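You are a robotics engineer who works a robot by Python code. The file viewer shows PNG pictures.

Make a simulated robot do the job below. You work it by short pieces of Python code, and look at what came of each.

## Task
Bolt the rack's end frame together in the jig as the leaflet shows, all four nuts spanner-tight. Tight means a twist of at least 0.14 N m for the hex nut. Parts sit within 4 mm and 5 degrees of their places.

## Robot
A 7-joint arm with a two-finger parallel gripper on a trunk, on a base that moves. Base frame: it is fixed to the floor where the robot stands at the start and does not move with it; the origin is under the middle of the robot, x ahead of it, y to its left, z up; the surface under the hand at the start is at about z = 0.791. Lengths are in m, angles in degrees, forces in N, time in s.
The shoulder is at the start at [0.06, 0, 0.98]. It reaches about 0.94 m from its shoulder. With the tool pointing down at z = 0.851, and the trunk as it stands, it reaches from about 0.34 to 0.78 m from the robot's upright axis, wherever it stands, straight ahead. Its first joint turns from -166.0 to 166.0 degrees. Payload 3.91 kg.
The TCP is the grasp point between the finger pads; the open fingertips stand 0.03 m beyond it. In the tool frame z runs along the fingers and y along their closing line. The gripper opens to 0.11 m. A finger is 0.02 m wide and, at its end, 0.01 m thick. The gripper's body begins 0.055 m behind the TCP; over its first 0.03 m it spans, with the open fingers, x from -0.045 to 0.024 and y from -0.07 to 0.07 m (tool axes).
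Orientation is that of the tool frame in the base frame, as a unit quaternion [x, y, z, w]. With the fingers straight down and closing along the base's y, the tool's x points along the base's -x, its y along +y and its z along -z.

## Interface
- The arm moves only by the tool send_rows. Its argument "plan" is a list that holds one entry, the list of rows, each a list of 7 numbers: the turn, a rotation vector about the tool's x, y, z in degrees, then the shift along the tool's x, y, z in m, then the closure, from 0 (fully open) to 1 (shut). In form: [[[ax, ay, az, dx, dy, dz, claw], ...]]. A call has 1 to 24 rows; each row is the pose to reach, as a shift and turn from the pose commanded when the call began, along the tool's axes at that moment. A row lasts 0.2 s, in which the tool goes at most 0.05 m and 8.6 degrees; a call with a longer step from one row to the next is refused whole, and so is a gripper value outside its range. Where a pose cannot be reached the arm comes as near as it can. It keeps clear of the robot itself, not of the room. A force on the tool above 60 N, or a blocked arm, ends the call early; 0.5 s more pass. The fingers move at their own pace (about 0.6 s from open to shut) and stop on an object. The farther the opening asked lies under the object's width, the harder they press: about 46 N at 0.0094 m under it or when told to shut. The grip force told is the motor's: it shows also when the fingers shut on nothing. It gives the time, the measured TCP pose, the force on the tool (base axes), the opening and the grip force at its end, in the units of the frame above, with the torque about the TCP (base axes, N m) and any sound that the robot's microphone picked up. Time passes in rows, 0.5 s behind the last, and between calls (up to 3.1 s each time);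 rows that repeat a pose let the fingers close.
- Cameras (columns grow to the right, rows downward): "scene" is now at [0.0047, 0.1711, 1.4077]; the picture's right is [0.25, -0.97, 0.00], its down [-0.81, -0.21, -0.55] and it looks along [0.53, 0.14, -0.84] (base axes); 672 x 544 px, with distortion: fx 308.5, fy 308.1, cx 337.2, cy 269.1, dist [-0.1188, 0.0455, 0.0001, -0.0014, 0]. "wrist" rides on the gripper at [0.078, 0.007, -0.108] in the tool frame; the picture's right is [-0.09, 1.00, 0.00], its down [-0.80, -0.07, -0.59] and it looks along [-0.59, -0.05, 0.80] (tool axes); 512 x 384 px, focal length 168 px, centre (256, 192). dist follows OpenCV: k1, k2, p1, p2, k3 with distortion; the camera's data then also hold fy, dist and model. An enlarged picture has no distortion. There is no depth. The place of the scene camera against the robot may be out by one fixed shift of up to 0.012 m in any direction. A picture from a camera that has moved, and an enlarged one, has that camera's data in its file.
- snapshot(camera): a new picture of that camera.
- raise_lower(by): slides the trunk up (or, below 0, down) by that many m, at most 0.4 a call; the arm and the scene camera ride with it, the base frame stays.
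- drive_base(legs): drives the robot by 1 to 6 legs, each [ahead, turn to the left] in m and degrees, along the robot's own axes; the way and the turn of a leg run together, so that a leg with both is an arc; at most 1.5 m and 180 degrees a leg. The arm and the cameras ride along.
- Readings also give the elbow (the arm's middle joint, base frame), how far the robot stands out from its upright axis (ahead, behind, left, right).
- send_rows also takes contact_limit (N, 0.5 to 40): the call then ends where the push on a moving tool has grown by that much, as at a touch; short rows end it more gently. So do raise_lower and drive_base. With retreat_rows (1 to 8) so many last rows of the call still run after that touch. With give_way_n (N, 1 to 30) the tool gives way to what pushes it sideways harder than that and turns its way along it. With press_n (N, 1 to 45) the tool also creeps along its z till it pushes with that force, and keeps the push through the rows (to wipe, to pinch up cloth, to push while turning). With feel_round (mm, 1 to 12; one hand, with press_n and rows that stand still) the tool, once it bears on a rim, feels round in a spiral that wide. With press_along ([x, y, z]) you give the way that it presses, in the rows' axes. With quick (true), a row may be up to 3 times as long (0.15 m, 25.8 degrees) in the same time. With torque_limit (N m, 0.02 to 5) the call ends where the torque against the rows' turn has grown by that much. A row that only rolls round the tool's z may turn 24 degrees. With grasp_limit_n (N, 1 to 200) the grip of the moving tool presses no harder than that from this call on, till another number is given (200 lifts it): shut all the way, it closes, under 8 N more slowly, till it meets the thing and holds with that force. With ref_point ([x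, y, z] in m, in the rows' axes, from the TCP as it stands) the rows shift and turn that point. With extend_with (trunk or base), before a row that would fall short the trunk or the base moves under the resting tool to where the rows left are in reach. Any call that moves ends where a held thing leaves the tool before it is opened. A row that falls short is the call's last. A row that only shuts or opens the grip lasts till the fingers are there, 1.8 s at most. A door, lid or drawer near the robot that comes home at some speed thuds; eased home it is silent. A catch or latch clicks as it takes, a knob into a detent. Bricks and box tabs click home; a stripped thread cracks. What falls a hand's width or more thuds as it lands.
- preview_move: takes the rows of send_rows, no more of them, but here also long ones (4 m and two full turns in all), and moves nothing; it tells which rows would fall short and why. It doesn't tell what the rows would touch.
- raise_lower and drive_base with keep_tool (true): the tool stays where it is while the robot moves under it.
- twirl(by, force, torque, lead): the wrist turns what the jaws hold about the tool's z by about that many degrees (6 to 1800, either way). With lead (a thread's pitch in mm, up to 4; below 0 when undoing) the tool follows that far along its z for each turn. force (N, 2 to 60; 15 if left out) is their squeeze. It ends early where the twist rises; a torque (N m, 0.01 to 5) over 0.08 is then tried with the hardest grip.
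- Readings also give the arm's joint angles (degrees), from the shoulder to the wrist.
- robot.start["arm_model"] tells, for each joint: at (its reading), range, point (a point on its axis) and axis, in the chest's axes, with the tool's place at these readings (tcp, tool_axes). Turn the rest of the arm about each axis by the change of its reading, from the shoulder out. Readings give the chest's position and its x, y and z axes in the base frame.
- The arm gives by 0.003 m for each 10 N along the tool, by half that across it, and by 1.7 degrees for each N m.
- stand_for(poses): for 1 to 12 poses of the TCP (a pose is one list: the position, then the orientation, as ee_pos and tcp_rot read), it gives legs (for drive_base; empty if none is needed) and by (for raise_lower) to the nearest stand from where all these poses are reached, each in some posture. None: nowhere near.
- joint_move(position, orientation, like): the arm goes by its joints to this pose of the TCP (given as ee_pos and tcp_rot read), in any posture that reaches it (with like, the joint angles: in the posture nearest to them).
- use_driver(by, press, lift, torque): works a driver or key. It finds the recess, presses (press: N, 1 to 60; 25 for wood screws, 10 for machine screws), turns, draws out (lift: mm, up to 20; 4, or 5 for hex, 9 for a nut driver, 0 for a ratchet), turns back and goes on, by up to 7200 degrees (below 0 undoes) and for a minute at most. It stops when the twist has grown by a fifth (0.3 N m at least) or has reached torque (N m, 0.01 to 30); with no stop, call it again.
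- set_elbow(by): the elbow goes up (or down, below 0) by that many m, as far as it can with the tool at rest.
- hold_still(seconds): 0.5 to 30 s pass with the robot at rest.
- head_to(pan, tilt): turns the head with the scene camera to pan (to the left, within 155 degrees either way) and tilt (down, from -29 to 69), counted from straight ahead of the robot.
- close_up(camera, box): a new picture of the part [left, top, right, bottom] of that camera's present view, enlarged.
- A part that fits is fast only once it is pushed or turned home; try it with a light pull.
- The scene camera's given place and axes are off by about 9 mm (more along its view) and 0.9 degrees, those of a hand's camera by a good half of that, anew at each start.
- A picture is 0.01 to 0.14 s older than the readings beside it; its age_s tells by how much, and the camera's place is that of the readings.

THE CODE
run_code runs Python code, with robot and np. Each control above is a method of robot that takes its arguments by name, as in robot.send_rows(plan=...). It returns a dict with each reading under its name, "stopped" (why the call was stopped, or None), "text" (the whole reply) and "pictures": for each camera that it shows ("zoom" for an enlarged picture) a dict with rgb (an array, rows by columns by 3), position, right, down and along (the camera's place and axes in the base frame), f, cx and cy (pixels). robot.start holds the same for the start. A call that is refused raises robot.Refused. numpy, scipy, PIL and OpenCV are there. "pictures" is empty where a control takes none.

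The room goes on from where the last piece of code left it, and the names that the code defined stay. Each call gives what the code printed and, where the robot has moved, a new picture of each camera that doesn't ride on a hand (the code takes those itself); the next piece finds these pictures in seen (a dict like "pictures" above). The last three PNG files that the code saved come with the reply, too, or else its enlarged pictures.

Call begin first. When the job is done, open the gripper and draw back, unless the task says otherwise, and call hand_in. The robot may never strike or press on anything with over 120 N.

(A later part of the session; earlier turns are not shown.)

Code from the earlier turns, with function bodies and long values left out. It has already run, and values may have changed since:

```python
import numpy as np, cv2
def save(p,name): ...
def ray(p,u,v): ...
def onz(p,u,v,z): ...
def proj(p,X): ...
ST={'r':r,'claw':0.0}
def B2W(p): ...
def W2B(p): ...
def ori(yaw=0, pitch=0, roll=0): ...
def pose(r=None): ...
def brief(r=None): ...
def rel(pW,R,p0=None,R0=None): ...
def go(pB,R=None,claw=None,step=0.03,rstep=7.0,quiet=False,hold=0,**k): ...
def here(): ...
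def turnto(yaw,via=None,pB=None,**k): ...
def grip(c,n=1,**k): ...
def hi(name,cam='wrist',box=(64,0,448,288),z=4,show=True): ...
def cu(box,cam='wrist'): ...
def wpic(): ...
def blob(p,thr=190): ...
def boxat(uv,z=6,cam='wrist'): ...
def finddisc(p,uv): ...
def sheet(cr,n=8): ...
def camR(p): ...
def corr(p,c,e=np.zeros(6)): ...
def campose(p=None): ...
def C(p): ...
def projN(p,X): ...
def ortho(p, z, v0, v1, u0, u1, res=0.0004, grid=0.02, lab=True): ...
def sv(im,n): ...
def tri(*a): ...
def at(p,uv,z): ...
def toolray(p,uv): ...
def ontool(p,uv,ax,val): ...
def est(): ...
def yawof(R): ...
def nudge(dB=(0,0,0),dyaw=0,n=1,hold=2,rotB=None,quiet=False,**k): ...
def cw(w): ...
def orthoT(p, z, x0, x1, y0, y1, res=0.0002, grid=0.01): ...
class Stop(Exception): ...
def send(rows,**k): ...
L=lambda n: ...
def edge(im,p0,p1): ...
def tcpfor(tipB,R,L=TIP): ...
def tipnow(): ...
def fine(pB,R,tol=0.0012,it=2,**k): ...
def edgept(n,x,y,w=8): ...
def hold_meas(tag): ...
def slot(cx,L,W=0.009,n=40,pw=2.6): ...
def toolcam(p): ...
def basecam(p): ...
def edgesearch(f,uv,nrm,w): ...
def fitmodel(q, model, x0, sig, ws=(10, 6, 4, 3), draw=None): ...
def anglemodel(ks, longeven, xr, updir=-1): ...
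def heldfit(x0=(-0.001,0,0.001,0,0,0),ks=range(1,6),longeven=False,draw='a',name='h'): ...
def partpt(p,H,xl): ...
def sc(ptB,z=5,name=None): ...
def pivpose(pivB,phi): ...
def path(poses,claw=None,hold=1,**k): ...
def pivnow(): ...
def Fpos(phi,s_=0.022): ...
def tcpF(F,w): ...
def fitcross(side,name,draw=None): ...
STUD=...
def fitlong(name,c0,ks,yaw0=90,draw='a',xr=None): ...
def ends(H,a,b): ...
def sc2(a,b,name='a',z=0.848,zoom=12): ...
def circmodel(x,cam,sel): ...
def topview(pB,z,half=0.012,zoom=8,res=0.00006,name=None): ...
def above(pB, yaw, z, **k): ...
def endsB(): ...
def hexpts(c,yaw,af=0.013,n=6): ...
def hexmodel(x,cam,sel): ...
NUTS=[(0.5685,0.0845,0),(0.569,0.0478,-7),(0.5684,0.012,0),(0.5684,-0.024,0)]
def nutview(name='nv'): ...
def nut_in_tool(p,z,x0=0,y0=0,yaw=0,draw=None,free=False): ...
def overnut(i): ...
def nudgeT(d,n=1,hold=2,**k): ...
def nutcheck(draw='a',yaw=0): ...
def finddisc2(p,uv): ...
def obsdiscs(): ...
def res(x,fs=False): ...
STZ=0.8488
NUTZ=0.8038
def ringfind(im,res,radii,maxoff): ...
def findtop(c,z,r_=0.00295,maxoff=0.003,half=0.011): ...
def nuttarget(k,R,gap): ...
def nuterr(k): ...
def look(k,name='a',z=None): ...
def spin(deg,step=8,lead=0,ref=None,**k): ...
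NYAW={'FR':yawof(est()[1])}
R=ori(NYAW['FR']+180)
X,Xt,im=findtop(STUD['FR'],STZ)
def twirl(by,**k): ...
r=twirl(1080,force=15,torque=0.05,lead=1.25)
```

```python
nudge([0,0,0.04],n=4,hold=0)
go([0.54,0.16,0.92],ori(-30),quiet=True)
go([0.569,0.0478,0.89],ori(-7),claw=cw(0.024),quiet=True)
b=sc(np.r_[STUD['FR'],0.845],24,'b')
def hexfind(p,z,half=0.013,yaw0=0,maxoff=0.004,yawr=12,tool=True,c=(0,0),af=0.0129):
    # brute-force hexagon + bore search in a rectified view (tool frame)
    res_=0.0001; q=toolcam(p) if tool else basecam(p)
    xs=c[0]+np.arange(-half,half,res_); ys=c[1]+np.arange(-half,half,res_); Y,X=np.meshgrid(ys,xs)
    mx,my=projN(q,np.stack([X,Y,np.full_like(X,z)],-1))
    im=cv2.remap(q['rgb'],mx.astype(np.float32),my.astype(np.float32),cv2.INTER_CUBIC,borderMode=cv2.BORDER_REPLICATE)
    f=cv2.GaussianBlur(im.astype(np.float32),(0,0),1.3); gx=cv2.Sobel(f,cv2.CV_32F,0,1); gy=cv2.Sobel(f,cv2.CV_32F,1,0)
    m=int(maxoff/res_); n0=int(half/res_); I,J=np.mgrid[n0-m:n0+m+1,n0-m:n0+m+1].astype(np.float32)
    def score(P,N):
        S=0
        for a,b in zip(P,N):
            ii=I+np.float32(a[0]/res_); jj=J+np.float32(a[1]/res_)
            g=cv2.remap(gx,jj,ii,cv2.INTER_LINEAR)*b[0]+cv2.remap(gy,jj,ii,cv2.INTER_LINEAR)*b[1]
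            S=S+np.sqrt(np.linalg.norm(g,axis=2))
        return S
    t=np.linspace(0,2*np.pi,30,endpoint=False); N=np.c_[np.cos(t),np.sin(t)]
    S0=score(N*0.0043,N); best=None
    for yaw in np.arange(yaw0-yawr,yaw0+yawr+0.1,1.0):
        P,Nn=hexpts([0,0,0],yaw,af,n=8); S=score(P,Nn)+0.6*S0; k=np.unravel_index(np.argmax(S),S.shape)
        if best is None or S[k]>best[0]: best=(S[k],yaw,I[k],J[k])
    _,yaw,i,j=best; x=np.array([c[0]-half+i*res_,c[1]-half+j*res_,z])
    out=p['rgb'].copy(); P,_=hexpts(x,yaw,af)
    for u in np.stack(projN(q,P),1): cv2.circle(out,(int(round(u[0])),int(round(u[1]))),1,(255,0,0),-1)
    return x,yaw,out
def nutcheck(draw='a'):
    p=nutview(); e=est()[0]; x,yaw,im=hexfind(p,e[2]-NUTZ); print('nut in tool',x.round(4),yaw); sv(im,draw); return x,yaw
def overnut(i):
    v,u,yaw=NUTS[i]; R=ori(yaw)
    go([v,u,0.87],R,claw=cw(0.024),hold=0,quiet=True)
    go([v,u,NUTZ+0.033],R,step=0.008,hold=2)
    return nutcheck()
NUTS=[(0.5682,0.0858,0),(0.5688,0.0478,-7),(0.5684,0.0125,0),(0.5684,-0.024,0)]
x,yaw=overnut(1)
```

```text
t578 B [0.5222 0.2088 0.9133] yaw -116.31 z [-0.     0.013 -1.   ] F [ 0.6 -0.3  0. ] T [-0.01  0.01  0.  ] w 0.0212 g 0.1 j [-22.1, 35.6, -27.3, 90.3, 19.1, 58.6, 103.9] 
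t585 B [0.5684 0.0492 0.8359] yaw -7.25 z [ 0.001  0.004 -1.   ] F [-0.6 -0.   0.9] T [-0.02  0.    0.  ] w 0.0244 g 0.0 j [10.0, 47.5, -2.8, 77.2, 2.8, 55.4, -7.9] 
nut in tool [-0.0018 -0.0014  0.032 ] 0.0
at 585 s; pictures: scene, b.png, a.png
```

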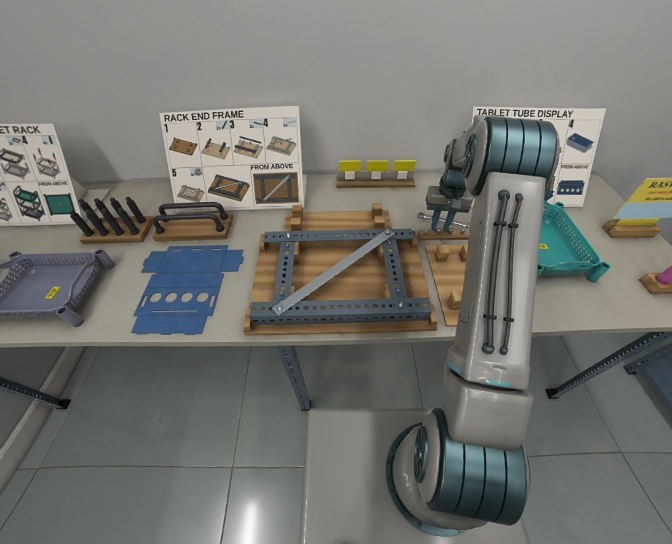

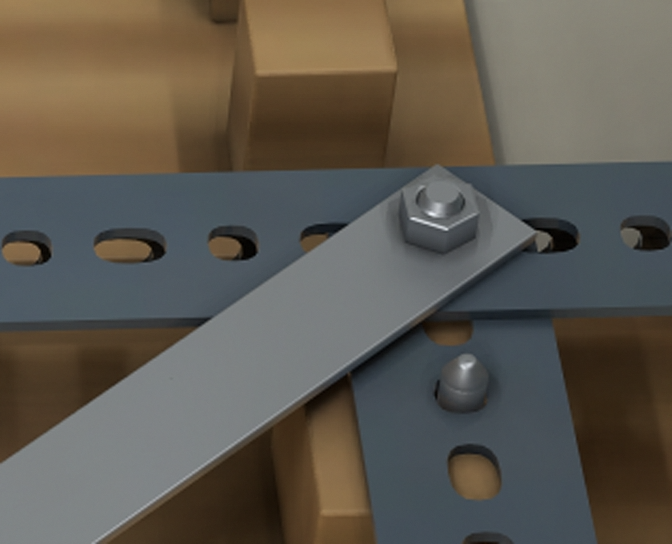

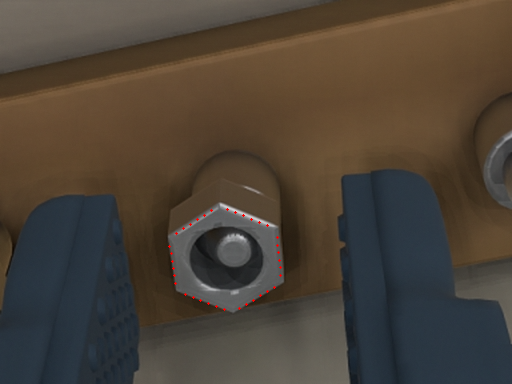

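```python
NUTZ=0.8046
def takenut(x):
    nudgeT([x[0],x[1],x[2]-0.0245],n=5,contact_limit=4)
    for it in range(2):
        x,yaw=nutcheck('a')
        if abs(x[0])<0.0006 and abs(x[1])<0.0012 and abs(x[2]-0.0245)<0.001: break
        nudgeT([x[0]*0.8,x[1]*0.8,(x[2]-0.0245)*0.8],n=1,quiet=True)
    grip(1.0,n=6,grasp_limit_n=25)
    x,yaw=nutcheck('a')
    nudge([0,0,0.015],n=5,hold=0,quiet=True)
    p=nutview(); x2,yaw,im=hexfind(p,x[2]); print('held',x2.round(4),yaw); sv(im,'a')
    nudge([0,0,0.06],n=4,hold=0)
    return np.array([x2[0],0.0001,x[2]+0.0065])
def overstud(k,yaw=170):
    global R
    go([*STUD[k],0.91],ori(0),step=0.025,quiet=True)
    ims=[];M=[]
    above(STUD[k],0,0.90,hold=2,quiet=True); X,Xt,im=findtop(STUD[k],STZ); print(X.round(4)); ims.append(im); M.append(X)
    go([*STUD[k],0.91],ori(85),quiet=True)
    R=ori(yaw); go(nuttarget(k,R,0.024),R,hold=2,quiet=True)
    X,Xt,im=findtop(STUD[k],STZ); print(X.round(4),Xt.round(4)); ims.append(im); M.append(X)
    STUD[k]=np.mean(M,0)[:2]; sv(np.hstack(ims),'b')
    nudge(nuttarget(k,R,0.002)-est()[0],n=8,hold=2,contact_limit=3)
    nuterr(k); look(k,'c')
x,yaw=nutcheck()
NOFF=takenut(x); print(NOFF)
overstud('NL')
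```

```text
nut in tool [-0.0011 -0.0011  0.0312] 0.0
t587 B [0.5677 0.0474 0.8307] yaw -7.25 z [ 0.     0.002 -1.   ] F [-0.1  0.1 -0.7] T [ 0.01 -0.   -0.01] w 0.0244 g 0.1 j [10.1, 48.1, -2.8, 77.3, 2.8, 54.8, -8.0] 
nut in tool [-0.0014 -0.0001  0.0253] 0.0
nut in tool [ 0.001  -0.      0.0238] 0.0
t590 B [0.569  0.048  0.8307] yaw -7.25 z [ 0.     0.002 -1.   ] F [-0.1  0.3  1. ] T [-0.01  0.   -0.01] w 0.0124 g 25.6 j [10.1, 48.1, -2.8, 77.0, 2.8, 54.9, -8.0] 
nut in tool [-0.0008 -0.0002  0.0258] 0.0
held [-0.0005  0.0002  0.0258] 1.0
t593 B [0.5684 0.0485 0.9037] yaw -7.25 z [ 0.     0.002 -1.   ] F [-0.2  0.1 -0.1] T [-0.01  0.02  0.  ] w 0.0124 g 25.3 j [9.9, 42.8, -3.0, 73.9, 2.5, 63.3, -7.6] 
[-0.0005      0.0001      0.03231149]
[0.2929 0.4733 0.849 ]
[0.2921 0.4735 0.8485] [-0.0002  0.0009  0.0561]
t607 B [0.2926 0.473  0.8823] yaw 169.77 z [-0.001  0.004 -1.   ] F [-0.2 -0.2  0.4] T [ 0.01 -0.03  0.01] w 0.0124 g 26.0 j [-6.9, 26.1, 43.4, 117.8, -24.8, 45.3, -106.0] 
nut-stud mm [-0.2 -0.6  1.6]
at 607 s; pictures: scene, a.png, b.png, c.png
```

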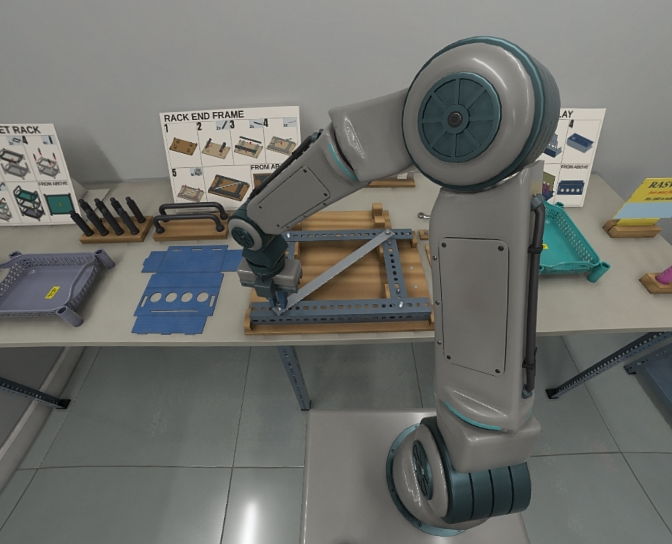

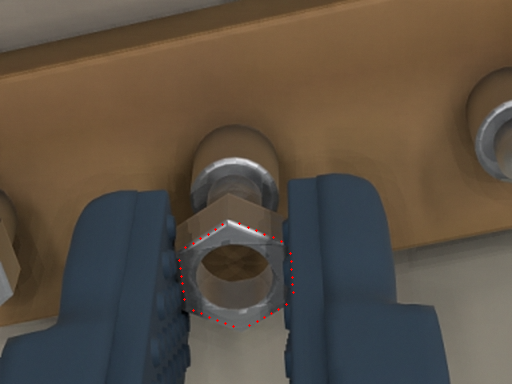

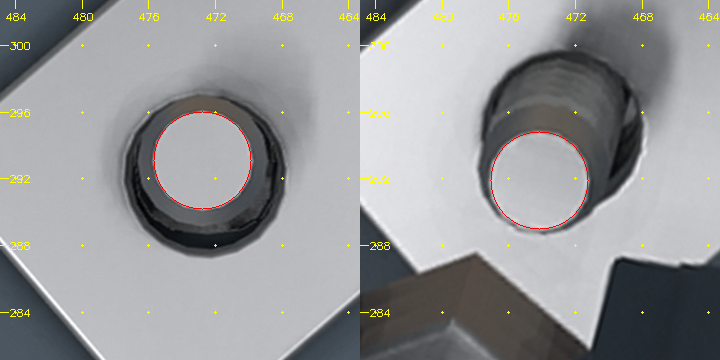

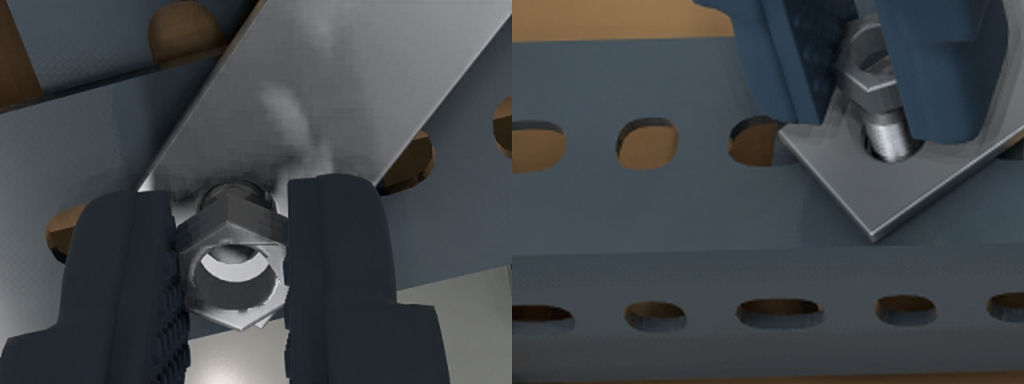

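```python
r=nudgeT([0,0.0002,0.009],n=18,hold=2,contact_limit=3)
nuterr('NL'); ST['r']=robot.hold_still(seconds=1); brief(); print(ST['r'].get('mean force')); look('NL')
```

```text
t610 B [0.2932 0.4728 0.8774] yaw 169.77 z [-0.001  0.004 -1.   ] F [-1.8 -0.5  0.1] T [-0.02  0.05 -0.01] w 0.0124 g 26.0 j [-7.5, 26.8, 42.9, 117.9, -25.4, 44.8, -105.5] STOP: stopped in row 15: the force on the tool changed by as much as was asked; the commanded pose now lies on the row's line, as far along as the tool got
nut-stud mm [-0.8 -0.3 -4.3]
t611 B [0.2938 0.4733 0.8771] yaw 169.77 z [-0.001  0.004 -1.   ] F [ 1.  -0.6  1.1] T [-0.01  0.   -0.04] w 0.0124 g 25.5 j [-7.4, 26.8, 42.9, 117.7, -25.4, 44.8, -105.5] 
[-1.4, -0.48, 1.23]
at 611 s; pictures: scene, a.png
```

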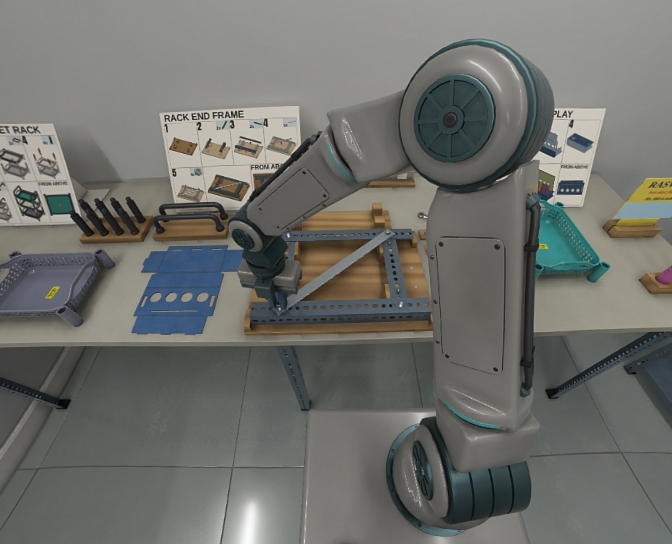

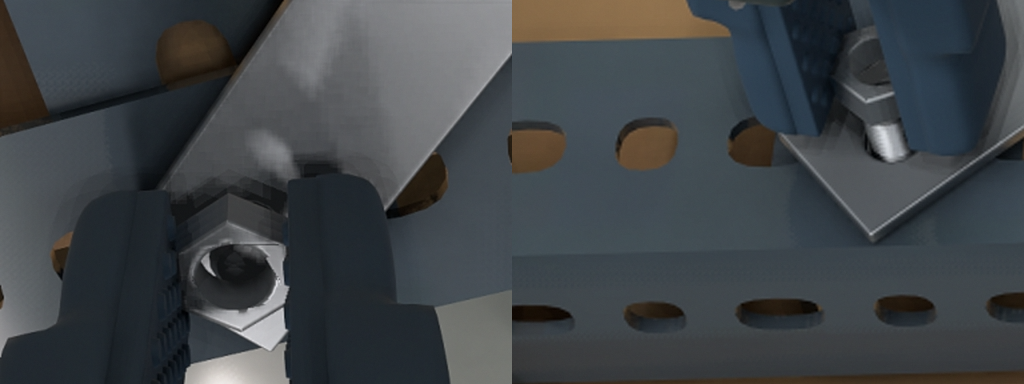

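```python
r=send([[0,0,0,0,0.0008*min(1,i/4),0,ST['claw']] for i in range(1,9)],press_n=3); brief(); print(r.get('mean force'))
nuterr('NL'); look('NL')
```

```text
t613 B [0.2935 0.4719 0.8776] yaw 169.77 z [-0.001  0.004 -1.   ] F [0.7 0.9 4. ] T [0.03 0.01 0.01] w 0.0124 g 25.7 j [-7.2, 26.7, 43.0, 117.9, -25.4, 44.7, -105.7] 
[0.24, 0.36, 3.42]
nut-stud mm [ 0.6 -1.1 -4.3]
at 613 s; pictures: scene, a.png
```

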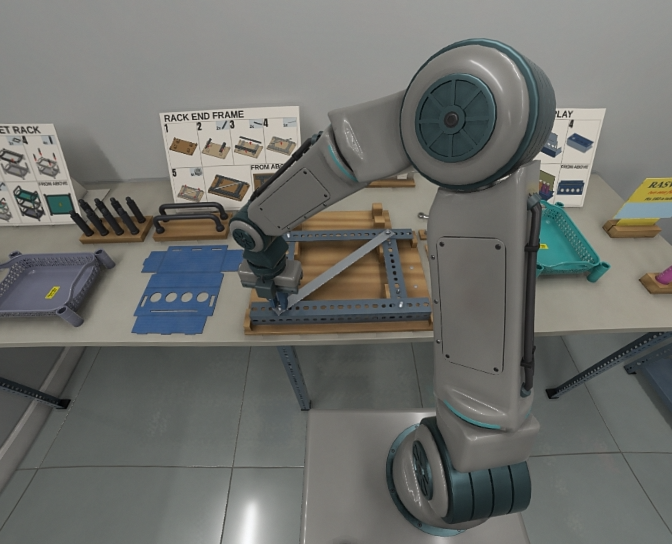

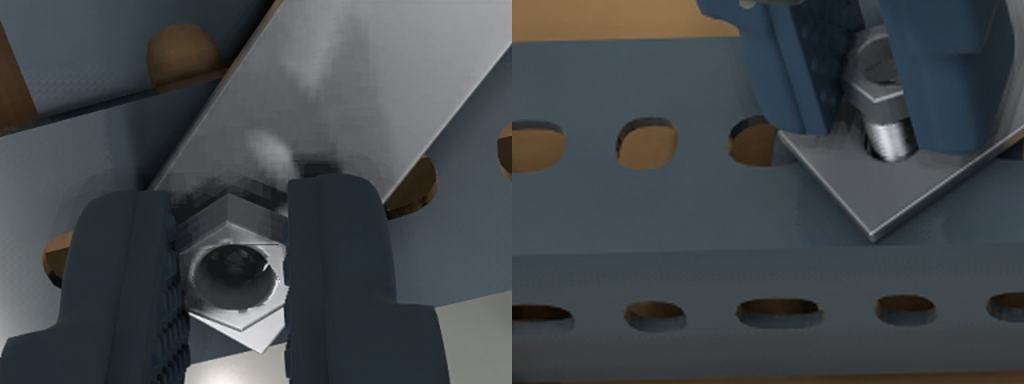

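```python
r=send([[0,0,0,0,-0.0004,0,ST['claw']]]*2,press_n=3); brief()
r=spin(160,ref=[0.0002,0.0001,0],press_n=3,torque_limit=0.12)
nuterr('NL'); look('NL','a')
if not r['stopped']:
    r=spin(160,ref=[0.0002,0.0001,0],press_n=3,torque_limit=0.12)
    nuterr('NL'); look('NL','b')
```

```text
t613 B [0.2935 0.4719 0.8776] yaw 169.77 z [-0.001  0.004 -1.   ] F [-0.  -0.1  2.7] T [0.01 0.01 0.01] w 0.0124 g 25.5 j [-7.2, 26.7, 43.0, 117.9, -25.4, 44.7, -105.7] 
t618 B [0.2933 0.4719 0.876 ] yaw 9.92 z [-0.002  0.006 -1.   ] F [-1.3  1.4 -0.2] T [ 0.01  0.07 -0.04] w 0.0124 g 25.8 j [-37.1, 21.2, 6.4, 117.9, -2.9, 41.0, 33.9] 
nut-stud mm [ 1.3 -0.4 -5.6]
t623 B [0.2922 0.4717 0.8741] yaw -150.41 z [-0.007  0.007 -1.   ] F [-5.6 -0.2  3.2] T [ 0.    0.09 -0.01] w 0.0122 g 25.2 j [-69.1, 24.3, -31.8, 118.1, 19.4, 42.8, 173.8] 
nut-stud mm [-0.6 -1.3 -7.2]
at 623 s; pictures: scene, a.png, b.png
```

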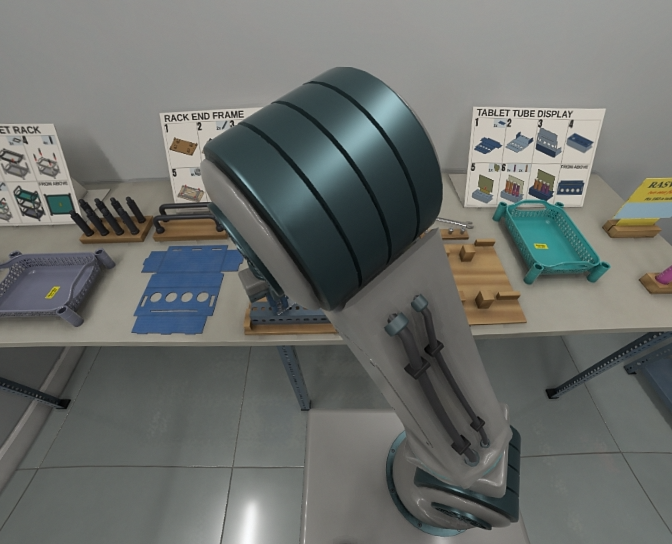

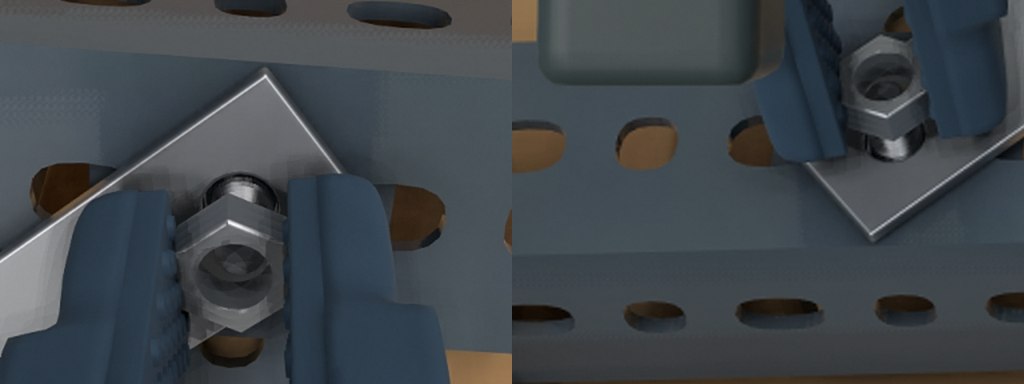

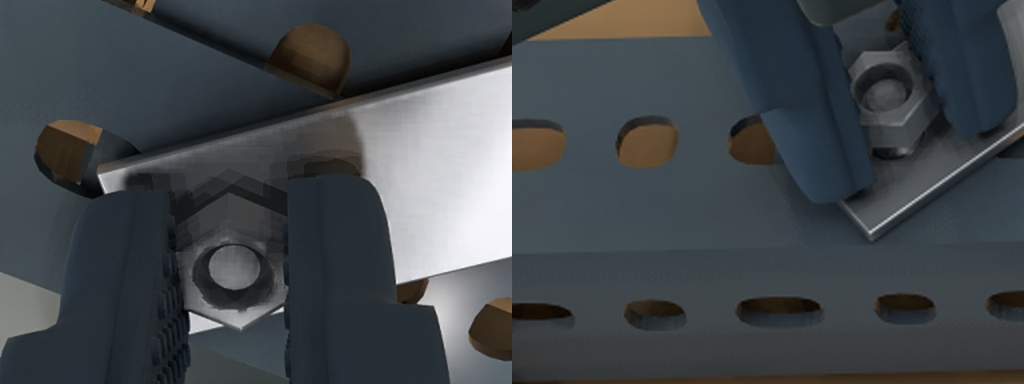

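```python
def pulltest(k):
    z0=est()[0][2]; r=nudge([0,0,0.0035],n=7,hold=3,contact_limit=3); print('pull rose mm',round((est()[0][2]-z0)*1000,1),r.get('mean force')); return bool(r['stopped'])
def centre(k,zt,it=3):
    for i in range(it):
        X,Xt,im=findtop(STUD[k],STZ); e,R_=est(); d=np.r_[X[:2]-e[:2],zt-e[2]]
        print('centre: stud',X.round(4),'d mm',(d*1000).round(1))
        if np.linalg.norm(d[:2])<0.0007 and abs(d[2])<0.001: break
        if i<it-1: nudge(d*0.85,quiet=True)
    return im
def rundown(k,zt,yawadd=240,by=1500):
    y0=yawof(est()[1]); c=est()[0]
    grip(cw(0.024),n=3)
    nudge([0,0,0.012],n=3,hold=0,quiet=True)
    go([*STUD[k],0.887],ori(y0+yawadd/2),quiet=True)
    R=ori(y0+yawadd); go([*STUD[k],0.885],R,hold=1,quiet=True)
    go([*STUD[k],zt],R,step=0.003,hold=2,contact_limit=3)
    im=centre(k,zt); sv(im,'b')
    r=twirl(by,force=15,torque=0.05,lead=1.25)
    look(k)
    return r
if pulltest('NL'): rundown('NL',0.8755)
```

```text
t624 B [0.2921 0.4734 0.8732] yaw -150.52 z [-0.009  0.006 -1.   ] F [-3.6  0.4 -0.3] T [ 0.    0.01 -0.01] w 0.0124 g 25.2 j [-74.8, 26.1, -39.0, 118.0, 24.3, 44.1, 169.6] STOP: stopped in row 5: the force on the tool changed by as much as was asked; the commanded pose now lies on the row's line, as far along as the tool got
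pull rose mm -0.4 None
t625 B [0.2936 0.4724 0.8734] yaw -150.05 z [-0.001  0.006 -1.   ] F [0.4 1.1 0.4] T [ 0.02 -0.    0.  ] w 0.0242 g 0.1 j [-75.0, 26.0, -39.1, 118.1, 24.0, 43.6, 169.4] 
t635 B [0.2932 0.4718 0.8763] yaw 89.45 z [-0.003 -0.003 -1.   ] F [0.  0.8 0.4] T [0.03 0.01 0.03] w 0.0242 g 0.0 j [-35.4, 21.3, 8.6, 117.8, -4.7, 41.4, -44.1] 
centre: stud [0.2923 0.4723 0.8491] d mm [-0.8 -0.1 -0.6]
centre: stud [0.2925 0.4718 0.8495] d mm [ 0.1 -0.5  0.5]
{'stopped': 'the twist at the wrist rose to the torque asked for', 'mean force': [-0.02, -0.13, -0.11], 'fingers rolled': 1264.0, 'strokes': 9}
t709 B [0.2919 0.4744 0.8702] yaw -54.13 z [-0.007 -0.    -1.   ] F [ 1.1 -0.3 -0.1] T [-0.03 -0.01 -0.01] w 0.0215 g 0.0 j [-67.0, 24.2, -28.9, 117.9, 17.5, 42.3, 79.6] STOP: the twist at the wrist rose to the torque asked for
at 709 s; pictures: scene, b.png, a.png
```

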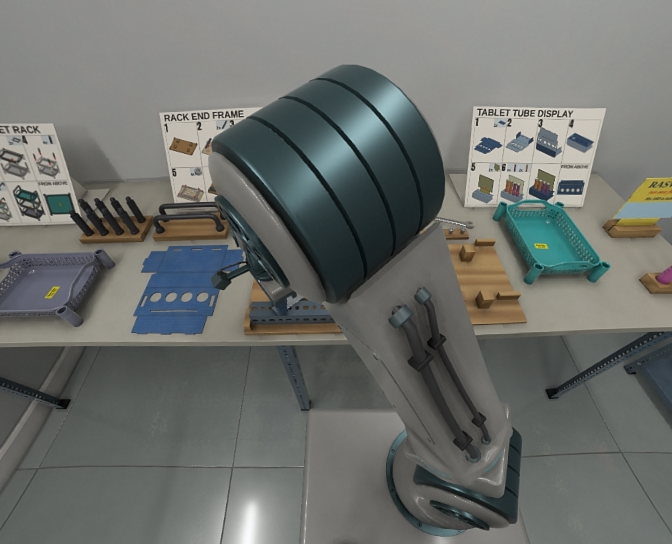

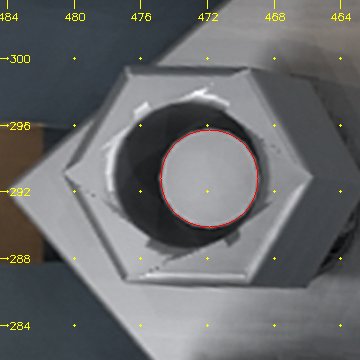

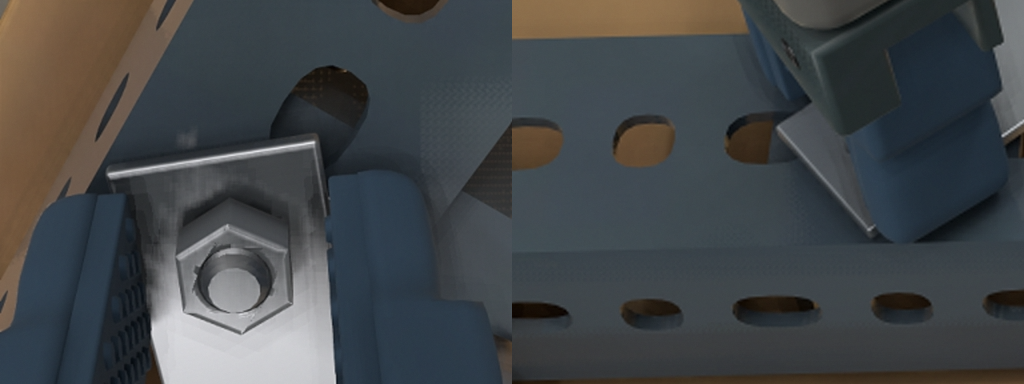

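```python
nudge([0,0,0.04],n=4,hold=0)
go([0.36,0.40,0.92],ori(40),quiet=True)
go([0.54,0.12,0.92],ori(0),quiet=True)
x,yaw=overnut(2)
NOFF=takenut(x); print(NOFF)
overstud('FL')
```

```text
t711 B [0.2918 0.473  0.9124] yaw -54.08 z [-0.007 -0.    -1.   ] F [0.6 0.4 0.1] T [-0.02 -0.01  0.01] w 0.0215 g 0.1 j [-68.8, 19.8, -30.7, 115.9, 13.8, 48.0, 82.7] 
t720 B [0.5694 0.0106 0.8377] yaw -0.02 z [-0.002  0.    -1.   ] F [-1.3  0.3 -0.4] T [0.   0.01 0.  ] w 0.0237 g 0.0 j [1.9, 51.0, -22.9, 74.0, 20.6, 59.1, -29.4] 
nut in tool [0.0001 0.0023 0.0329] 0.0
t721 B [0.5694 0.0128 0.8286] yaw -0.02 z [-0.002  0.    -1.   ] F [ 0.2 -0.2 -0.4] T [ 0.01 -0.01  0.01] w 0.0237 g 0.0 j [1.8, 51.6, -22.6, 74.3, 20.7, 58.2, -29.3] 
nut in tool [ 0.0008 -0.      0.024 ] 0.0
nut in tool [-0.0003  0.0011  0.0242] 0.0
t724 B [0.5694 0.0116 0.8294] yaw -0.02 z [-0.002  0.    -1.   ] F [0.5 1.6 0.7] T [-0.01  0.01 -0.01] w 0.0122 g 23.9 j [1.9, 51.5, -22.6, 74.4, 20.7, 58.2, -29.4] 
nut in tool [-0.0002  0.0001  0.0241] 1.0
held [-0.0002  0.0001  0.0241] 1.0
t726 B [0.569  0.0125 0.9056] yaw -0.02 z [-0.002  0.    -1.   ] F [ 0.5 -0.4  0.4] T [-0.02  0.    0.  ] w 0.0122 g 24.3 j [0.7, 46.4, -25.2, 71.1, 19.5, 66.7, -28.4] 
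[-0.0002      0.0001      0.03064984]
[0.5208 0.4729 0.8485]
[0.5196 0.4741 0.8483] [0.0002 0.0002 0.0544]
t740 B [0.5199 0.4734 0.882 ] yaw 169.66 z [ 0.006  0.001 -1.   ] F [-0.4  0.1 -0.4] T [ 0.01 -0.01 -0.03] w 0.0122 g 24.0 j [-21.4, 45.4, 12.8, 73.9, -10.4, 61.6, -135.8] 
nut-stud mm [-0.1  0.2  2.5]
at 740 s; pictures: scene, a.png, b.png, c.png
```

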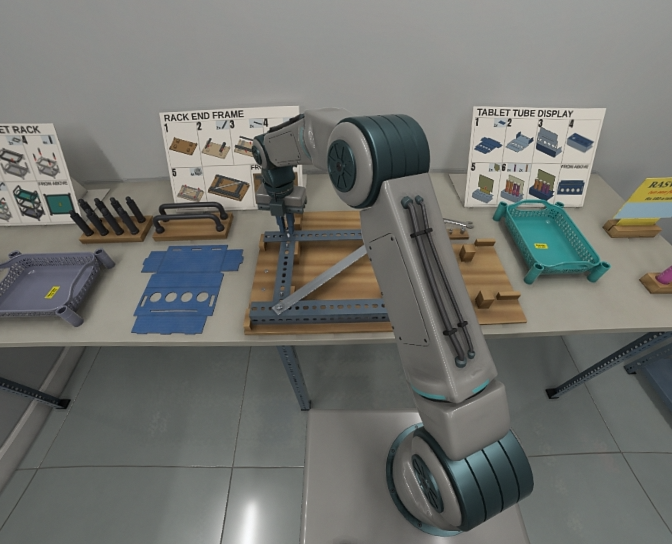

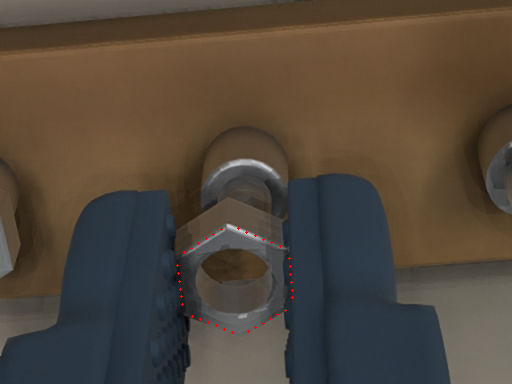

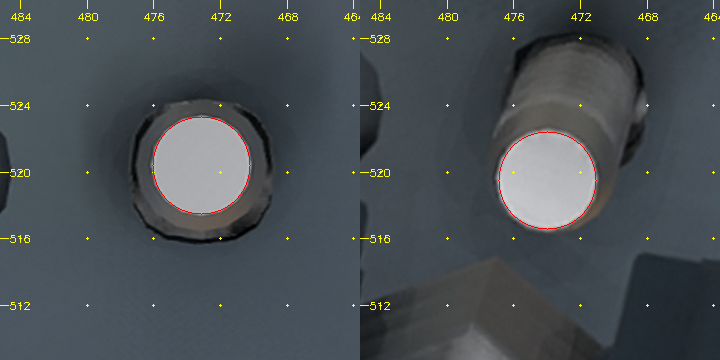

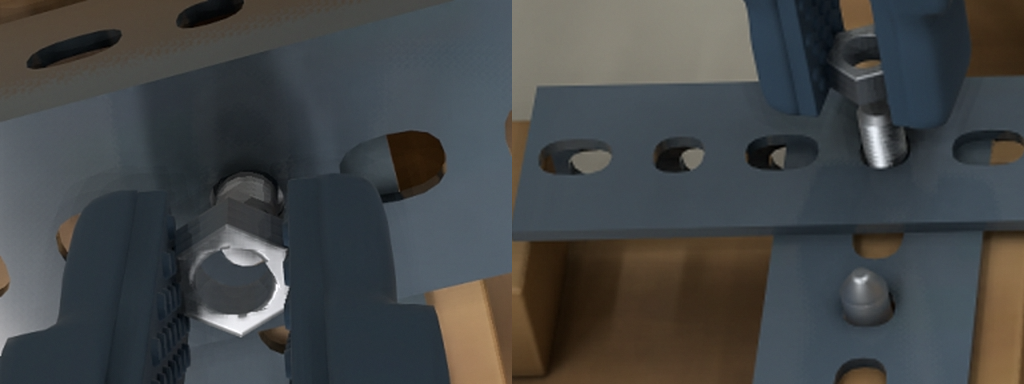

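```python
def startnut(k,dy=0,dx=0,total=300):
    r=nudgeT([dx,dy,0.009],n=18,hold=2,contact_limit=3)
    nuterr(k); a=nutview()['rgb']
    for h in range(2):
        r=spin(total/2,ref=[NOFF[0]+0.0003,0.0001,0],press_n=3,torque_limit=0.12); nuterr(k)
        a=np.hstack([a,nutview()['rgb']])
        if r['stopped']: break
    sv(a[100:,:],'a'); return r
r=startnut('FL',dy=0.0004)
ok=pulltest('FL'); print(ok)
```

```text
t744 B [0.5223 0.4738 0.8778] yaw 169.66 z [ 0.006  0.001 -1.   ] F [ 0.  -0.4  0.8] T [-0.06 -0.   -0.01] w 0.0122 g 23.7 j [-21.2, 45.8, 12.9, 74.2, -10.5, 61.0, -135.8] STOP: stopped in row 17: the force on the tool changed by as much as was asked; the commanded pose now lies on the row's line, as far along as the tool got
nut-stud mm [ 1.6  0.2 -2.3]
t748 B [0.5213 0.4733 0.8743] yaw 19.87 z [-0.003  0.008 -1.   ] F [-1.9  0.2 -1.1] T [-0.04  0.06 -0.02] w 0.0122 g 23.6 j [-38.9, 46.6, -17.8, 74.0, 15.1, 61.6, -2.2] 
nut-stud mm [ 1.8 -0.  -5. ]
t753 B [0.5205 0.4714 0.87  ] yaw -130.08 z [-0.006  0.004 -1.   ] F [-6.1  0.5  2.8] T [-0.01  0.1   0.01] w 0.0122 g 23.7 j [-53.6, 54.2, -46.3, 74.1, 39.5, 68.2, 133.4] 
nut-stud mm [ 0.5 -1.6 -9.6]
t755 B [0.5205 0.4715 0.87  ] yaw -130.49 z [-0.01   0.003 -1.   ] F [-3.3 -0.9  0.7] T [0.05 0.   0.01] w 0.0122 g 23.7 j [-53.7, 54.1, -46.3, 74.1, 39.5, 68.2, 133.8] STOP: stopped in row 7: the force on the tool changed by as much as was asked; the commanded pose now lies on the row's line, as far along as the tool got
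pull rose mm 0.4 None
True
at 755 s; pictures: scene, a.png
```

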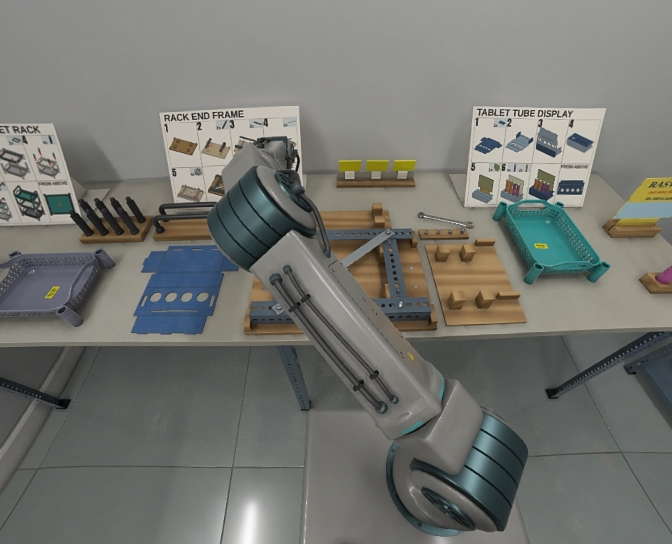

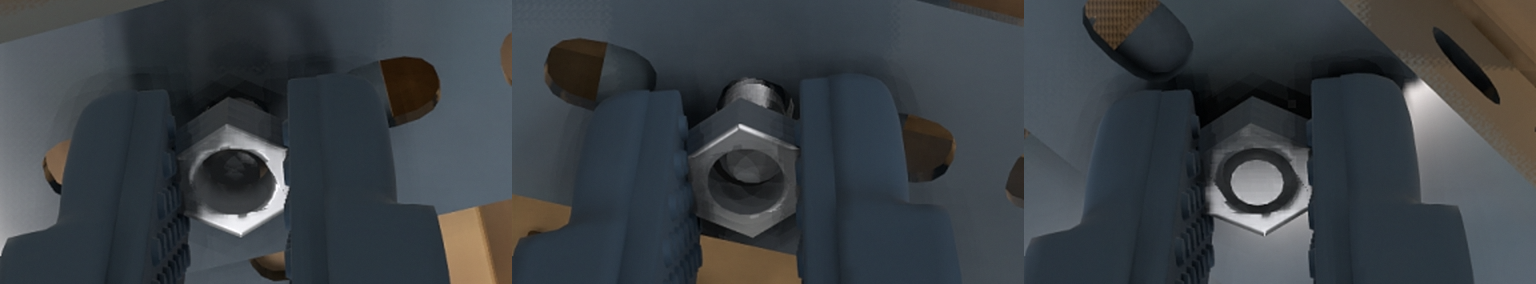

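```python
r=rundown('FL',0.8742,yawadd=240,by=1800)
```

```text
t755 B [0.5223 0.4719 0.869 ] yaw -130.23 z [ 0.001  0.003 -1.   ] F [ 0.1 -0.  -0.2] T [-0.03  0.01  0.03] w 0.0243 g 0.0 j [-53.8, 54.1, -46.3, 74.3, 39.4, 67.7, 133.5] 
t766 B [0.5201 0.4724 0.8749] yaw 109.51 z [-0.004 -0.002 -1.   ] F [ 0.4 -0.8  0.6] T [ 0.03 -0.   -0.02] w 0.0243 g 0.0 j [-25.6, 45.5, 5.8, 74.0, -4.6, 61.0, -79.3] 
centre: stud [0.5214 0.4724 0.8491] d mm [ 1.5 -1.7 -0.4]
centre: stud [0.5208 0.4726 0.8491] d mm [ 0.9  0.4 -0.4]
centre: stud [0.522  0.4726 0.849 ] d mm [-0.5  0.1  0.8]
{'stopped': 'the twist at the wrist rose to the torque asked for', 'mean force': [-0.47, 0.28, -0.03], 'fingers rolled': 1300.0, 'strokes': 9}
t840 B [0.5205 0.4731 0.8673] yaw -56.96 z [ 0.001 -0.003 -1.   ] F [-0.3  0.9  0.3] T [-0.02 -0.01  0.03] w 0.0217 g 0.0 j [-36.4, 46.5, -12.8, 74.2, 10.4, 60.5, 77.7] STOP: the twist at the wrist rose to the torque asked for
at 840 s; pictures: scene, b.png, a.png
```

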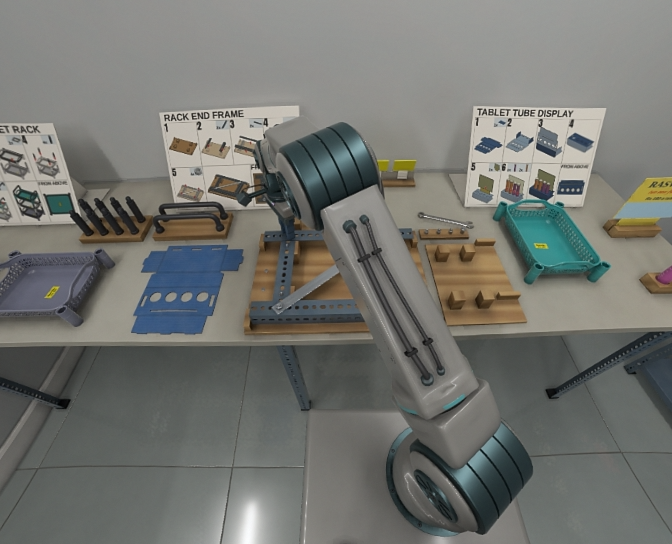

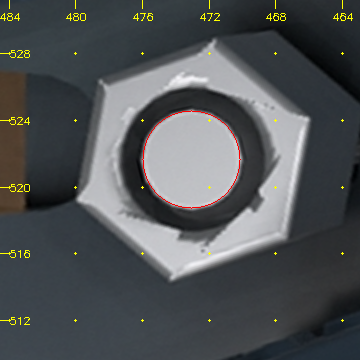

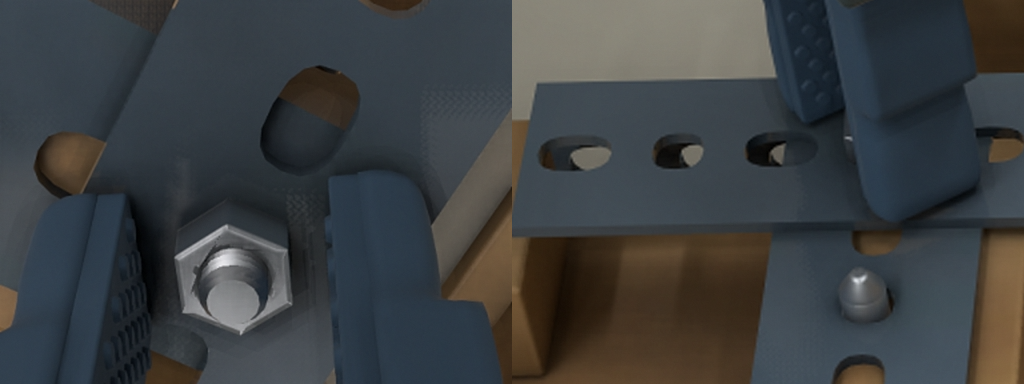

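```python
nudge([0,0,0.04],n=4,hold=0)
go([0.50,0.38,0.92],ori(20),quiet=True)
go([0.54,0.10,0.92],ori(0),quiet=True)
x,yaw=overnut(3)
NOFF=takenut(x); print(NOFF)
overstud('NR',yaw=160)
```

```text
t841 B [0.5215 0.4744 0.9092] yaw -56.96 z [ 0.001 -0.003 -1.   ] F [-0.4  0.2 -0.4] T [ 0.    0.   -0.01] w 0.0217 g 0.0 j [-36.6, 44.0, -13.2, 71.9, 9.8, 65.3, 78.2] 
t849 B [ 0.568  -0.0223  0.8379] yaw 0.09 z [ 0.001 -0.01  -1.   ] F [0.1 0.2 0.3] T [-0.01 -0.03 -0.01] w 0.0239 g 0.1 j [15.7, 50.0, -3.6, 71.5, 2.8, 58.3, -21.3] 
nut in tool [-0.0006 -0.0003  0.0336] 0.0
t851 B [ 0.5709 -0.0243  0.8306] yaw 0.09 z [ 0.001 -0.01  -1.   ] F [-0.1  0.  -0.6] T [-0.    0.04  0.01] w 0.0239 g 0.1 j [15.8, 51.2, -3.6, 70.8, 2.8, 57.8, -21.4] 
nut in tool [0.0019 0.001  0.0249] 0.0
nut in tool [0.0001 0.0009 0.0252] 1.0
t854 B [ 0.5692 -0.0231  0.8299] yaw 0.09 z [ 0.001 -0.008 -1.   ] F [0.2 1.  0.4] T [ 0.03 -0.    0.02] w 0.0126 g 24.2 j [15.8, 51.0, -3.5, 71.2, 2.8, 57.6, -21.4] 
nut in tool [ 0.0002 -0.      0.025 ] 0.0
held [ 0.0003 -0.      0.025 ] 0.0
t856 B [ 0.5691 -0.0235  0.9045] yaw 0.09 z [ 0.001 -0.01  -1.   ] F [ 0.3 -0.4 -0.6] T [-0.   -0.02  0.  ] w 0.0126 g 23.8 j [15.7, 46.0, -3.7, 67.9, 2.5, 65.9, -21.1] 
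[0.0003     0.0001     0.03152837]
[0.2935 0.208  0.8491]
[0.2928 0.208  0.8487] [-0.0007  0.0007  0.0556]
t869 B [0.2942 0.2073 0.8831] yaw 159.78 z [-0.004  0.001 -1.   ] F [-0.4 -0.2 -0.4] T [ 0.02 -0.    0.03] w 0.0126 g 23.7 j [11.4, 8.3, 17.2, 136.4, -4.2, 35.8, -152.4] 
nut-stud mm [ 0.1 -1.1  2.5]
at 869 s; pictures: scene, a.png, b.png, c.png
```

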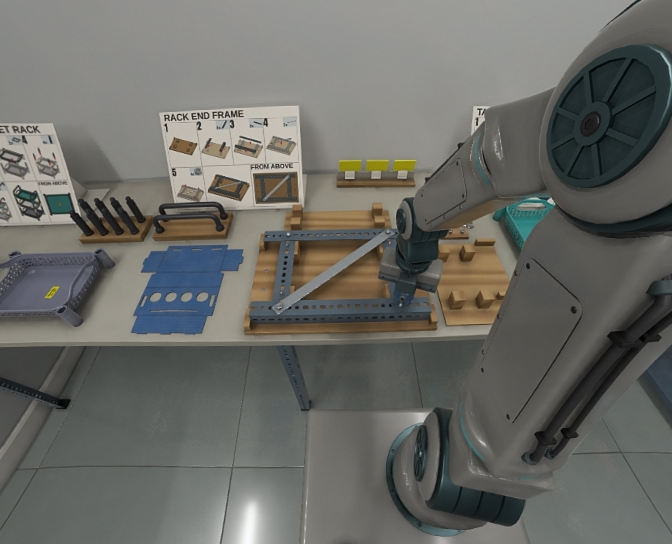

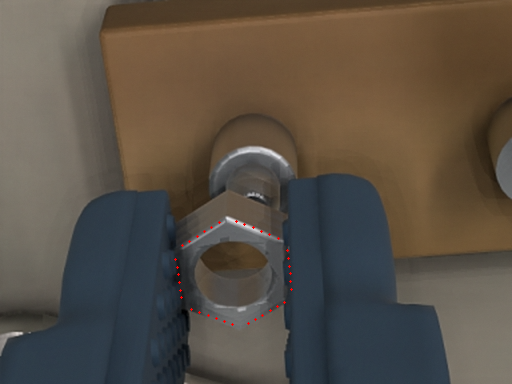

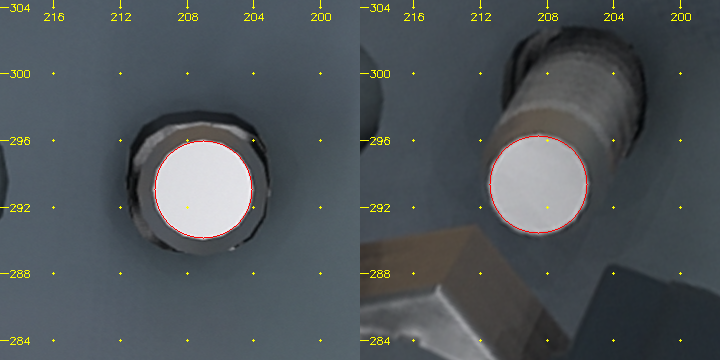

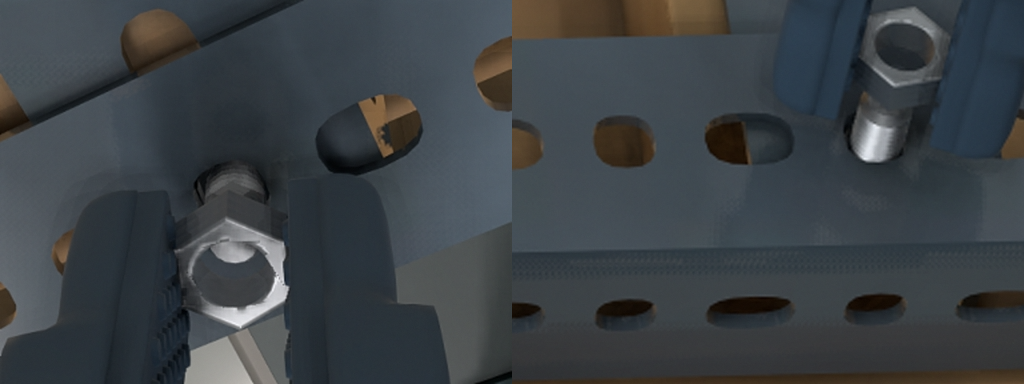

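```python
nudgeT([-0.0005,-0.0009,0.0005],hold=2); nuterr('NR'); look('NR','c')
r=startnut('NR')
ok=pulltest('NR'); print(ok)
```

```text
t870 B [0.2928 0.2086 0.8821] yaw 159.78 z [-0.004  0.001 -1.   ] F [-0.3 -0.1 -0.1] T [ 0.02 -0.    0.  ] w 0.0126 g 24.0 j [11.3, 8.4, 17.2, 136.4, -4.3, 35.8, -152.1] 
nut-stud mm [0.2 0.1 1.5]
t874 B [0.2915 0.2077 0.874 ] yaw 159.78 z [-0.004  0.001 -1.   ] F [-0.3  0.  -0.6] T [-0.01  0.01  0.01] w 0.0126 g 23.6 j [11.1, 9.2, 17.1, 137.0, -4.8, 34.4, -151.6] STOP: stopped in row 16: the force on the tool changed by as much as was asked; the commanded pose now lies on the row's line, as far along as the tool got
nut-stud mm [-1.2 -0.4 -5.4]
t878 B [0.2953 0.2069 0.8704] yaw 9.69 z [-0.     0.002 -1.   ] F [ 2.3 -0.1  3.3] T [-0.03 -0.05  0.  ] w 0.0126 g 24.1 j [-8.8, 9.7, -4.4, 136.9, 1.6, 33.3, -8.1] 
nut-stud mm [ 1.9 -0.9 -9.8]
t882 B [0.2926 0.2062 0.8701] yaw -140.38 z [-0.002 -0.001 -1.   ] F [-0.6 -2.1  4.5] T [ 0.01 -0.03 -0.02] w 0.0126 g 24.7 j [-30.5, 10.7, -27.7, 137.2, 8.8, 33.7, 134.6] 
nut-stud mm [ -0.3  -1.7 -10.5]
t883 B [0.2927 0.2062 0.8701] yaw -140.38 z [-0.001 -0.002 -1.   ] F [-0.5 -0.1 -0.2] T [-0.01 -0.05 -0.02] w 0.0126 g 24.4 j [-30.5, 10.7, -27.8, 137.2, 8.8, 33.7, 134.7] STOP: stopped in row 3: the force on the tool changed by as much as was asked; the commanded pose now lies on the row's line, as far along as the tool got
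pull rose mm 0.8 None
True
at 883 s; pictures: scene, c.png, a.png
```

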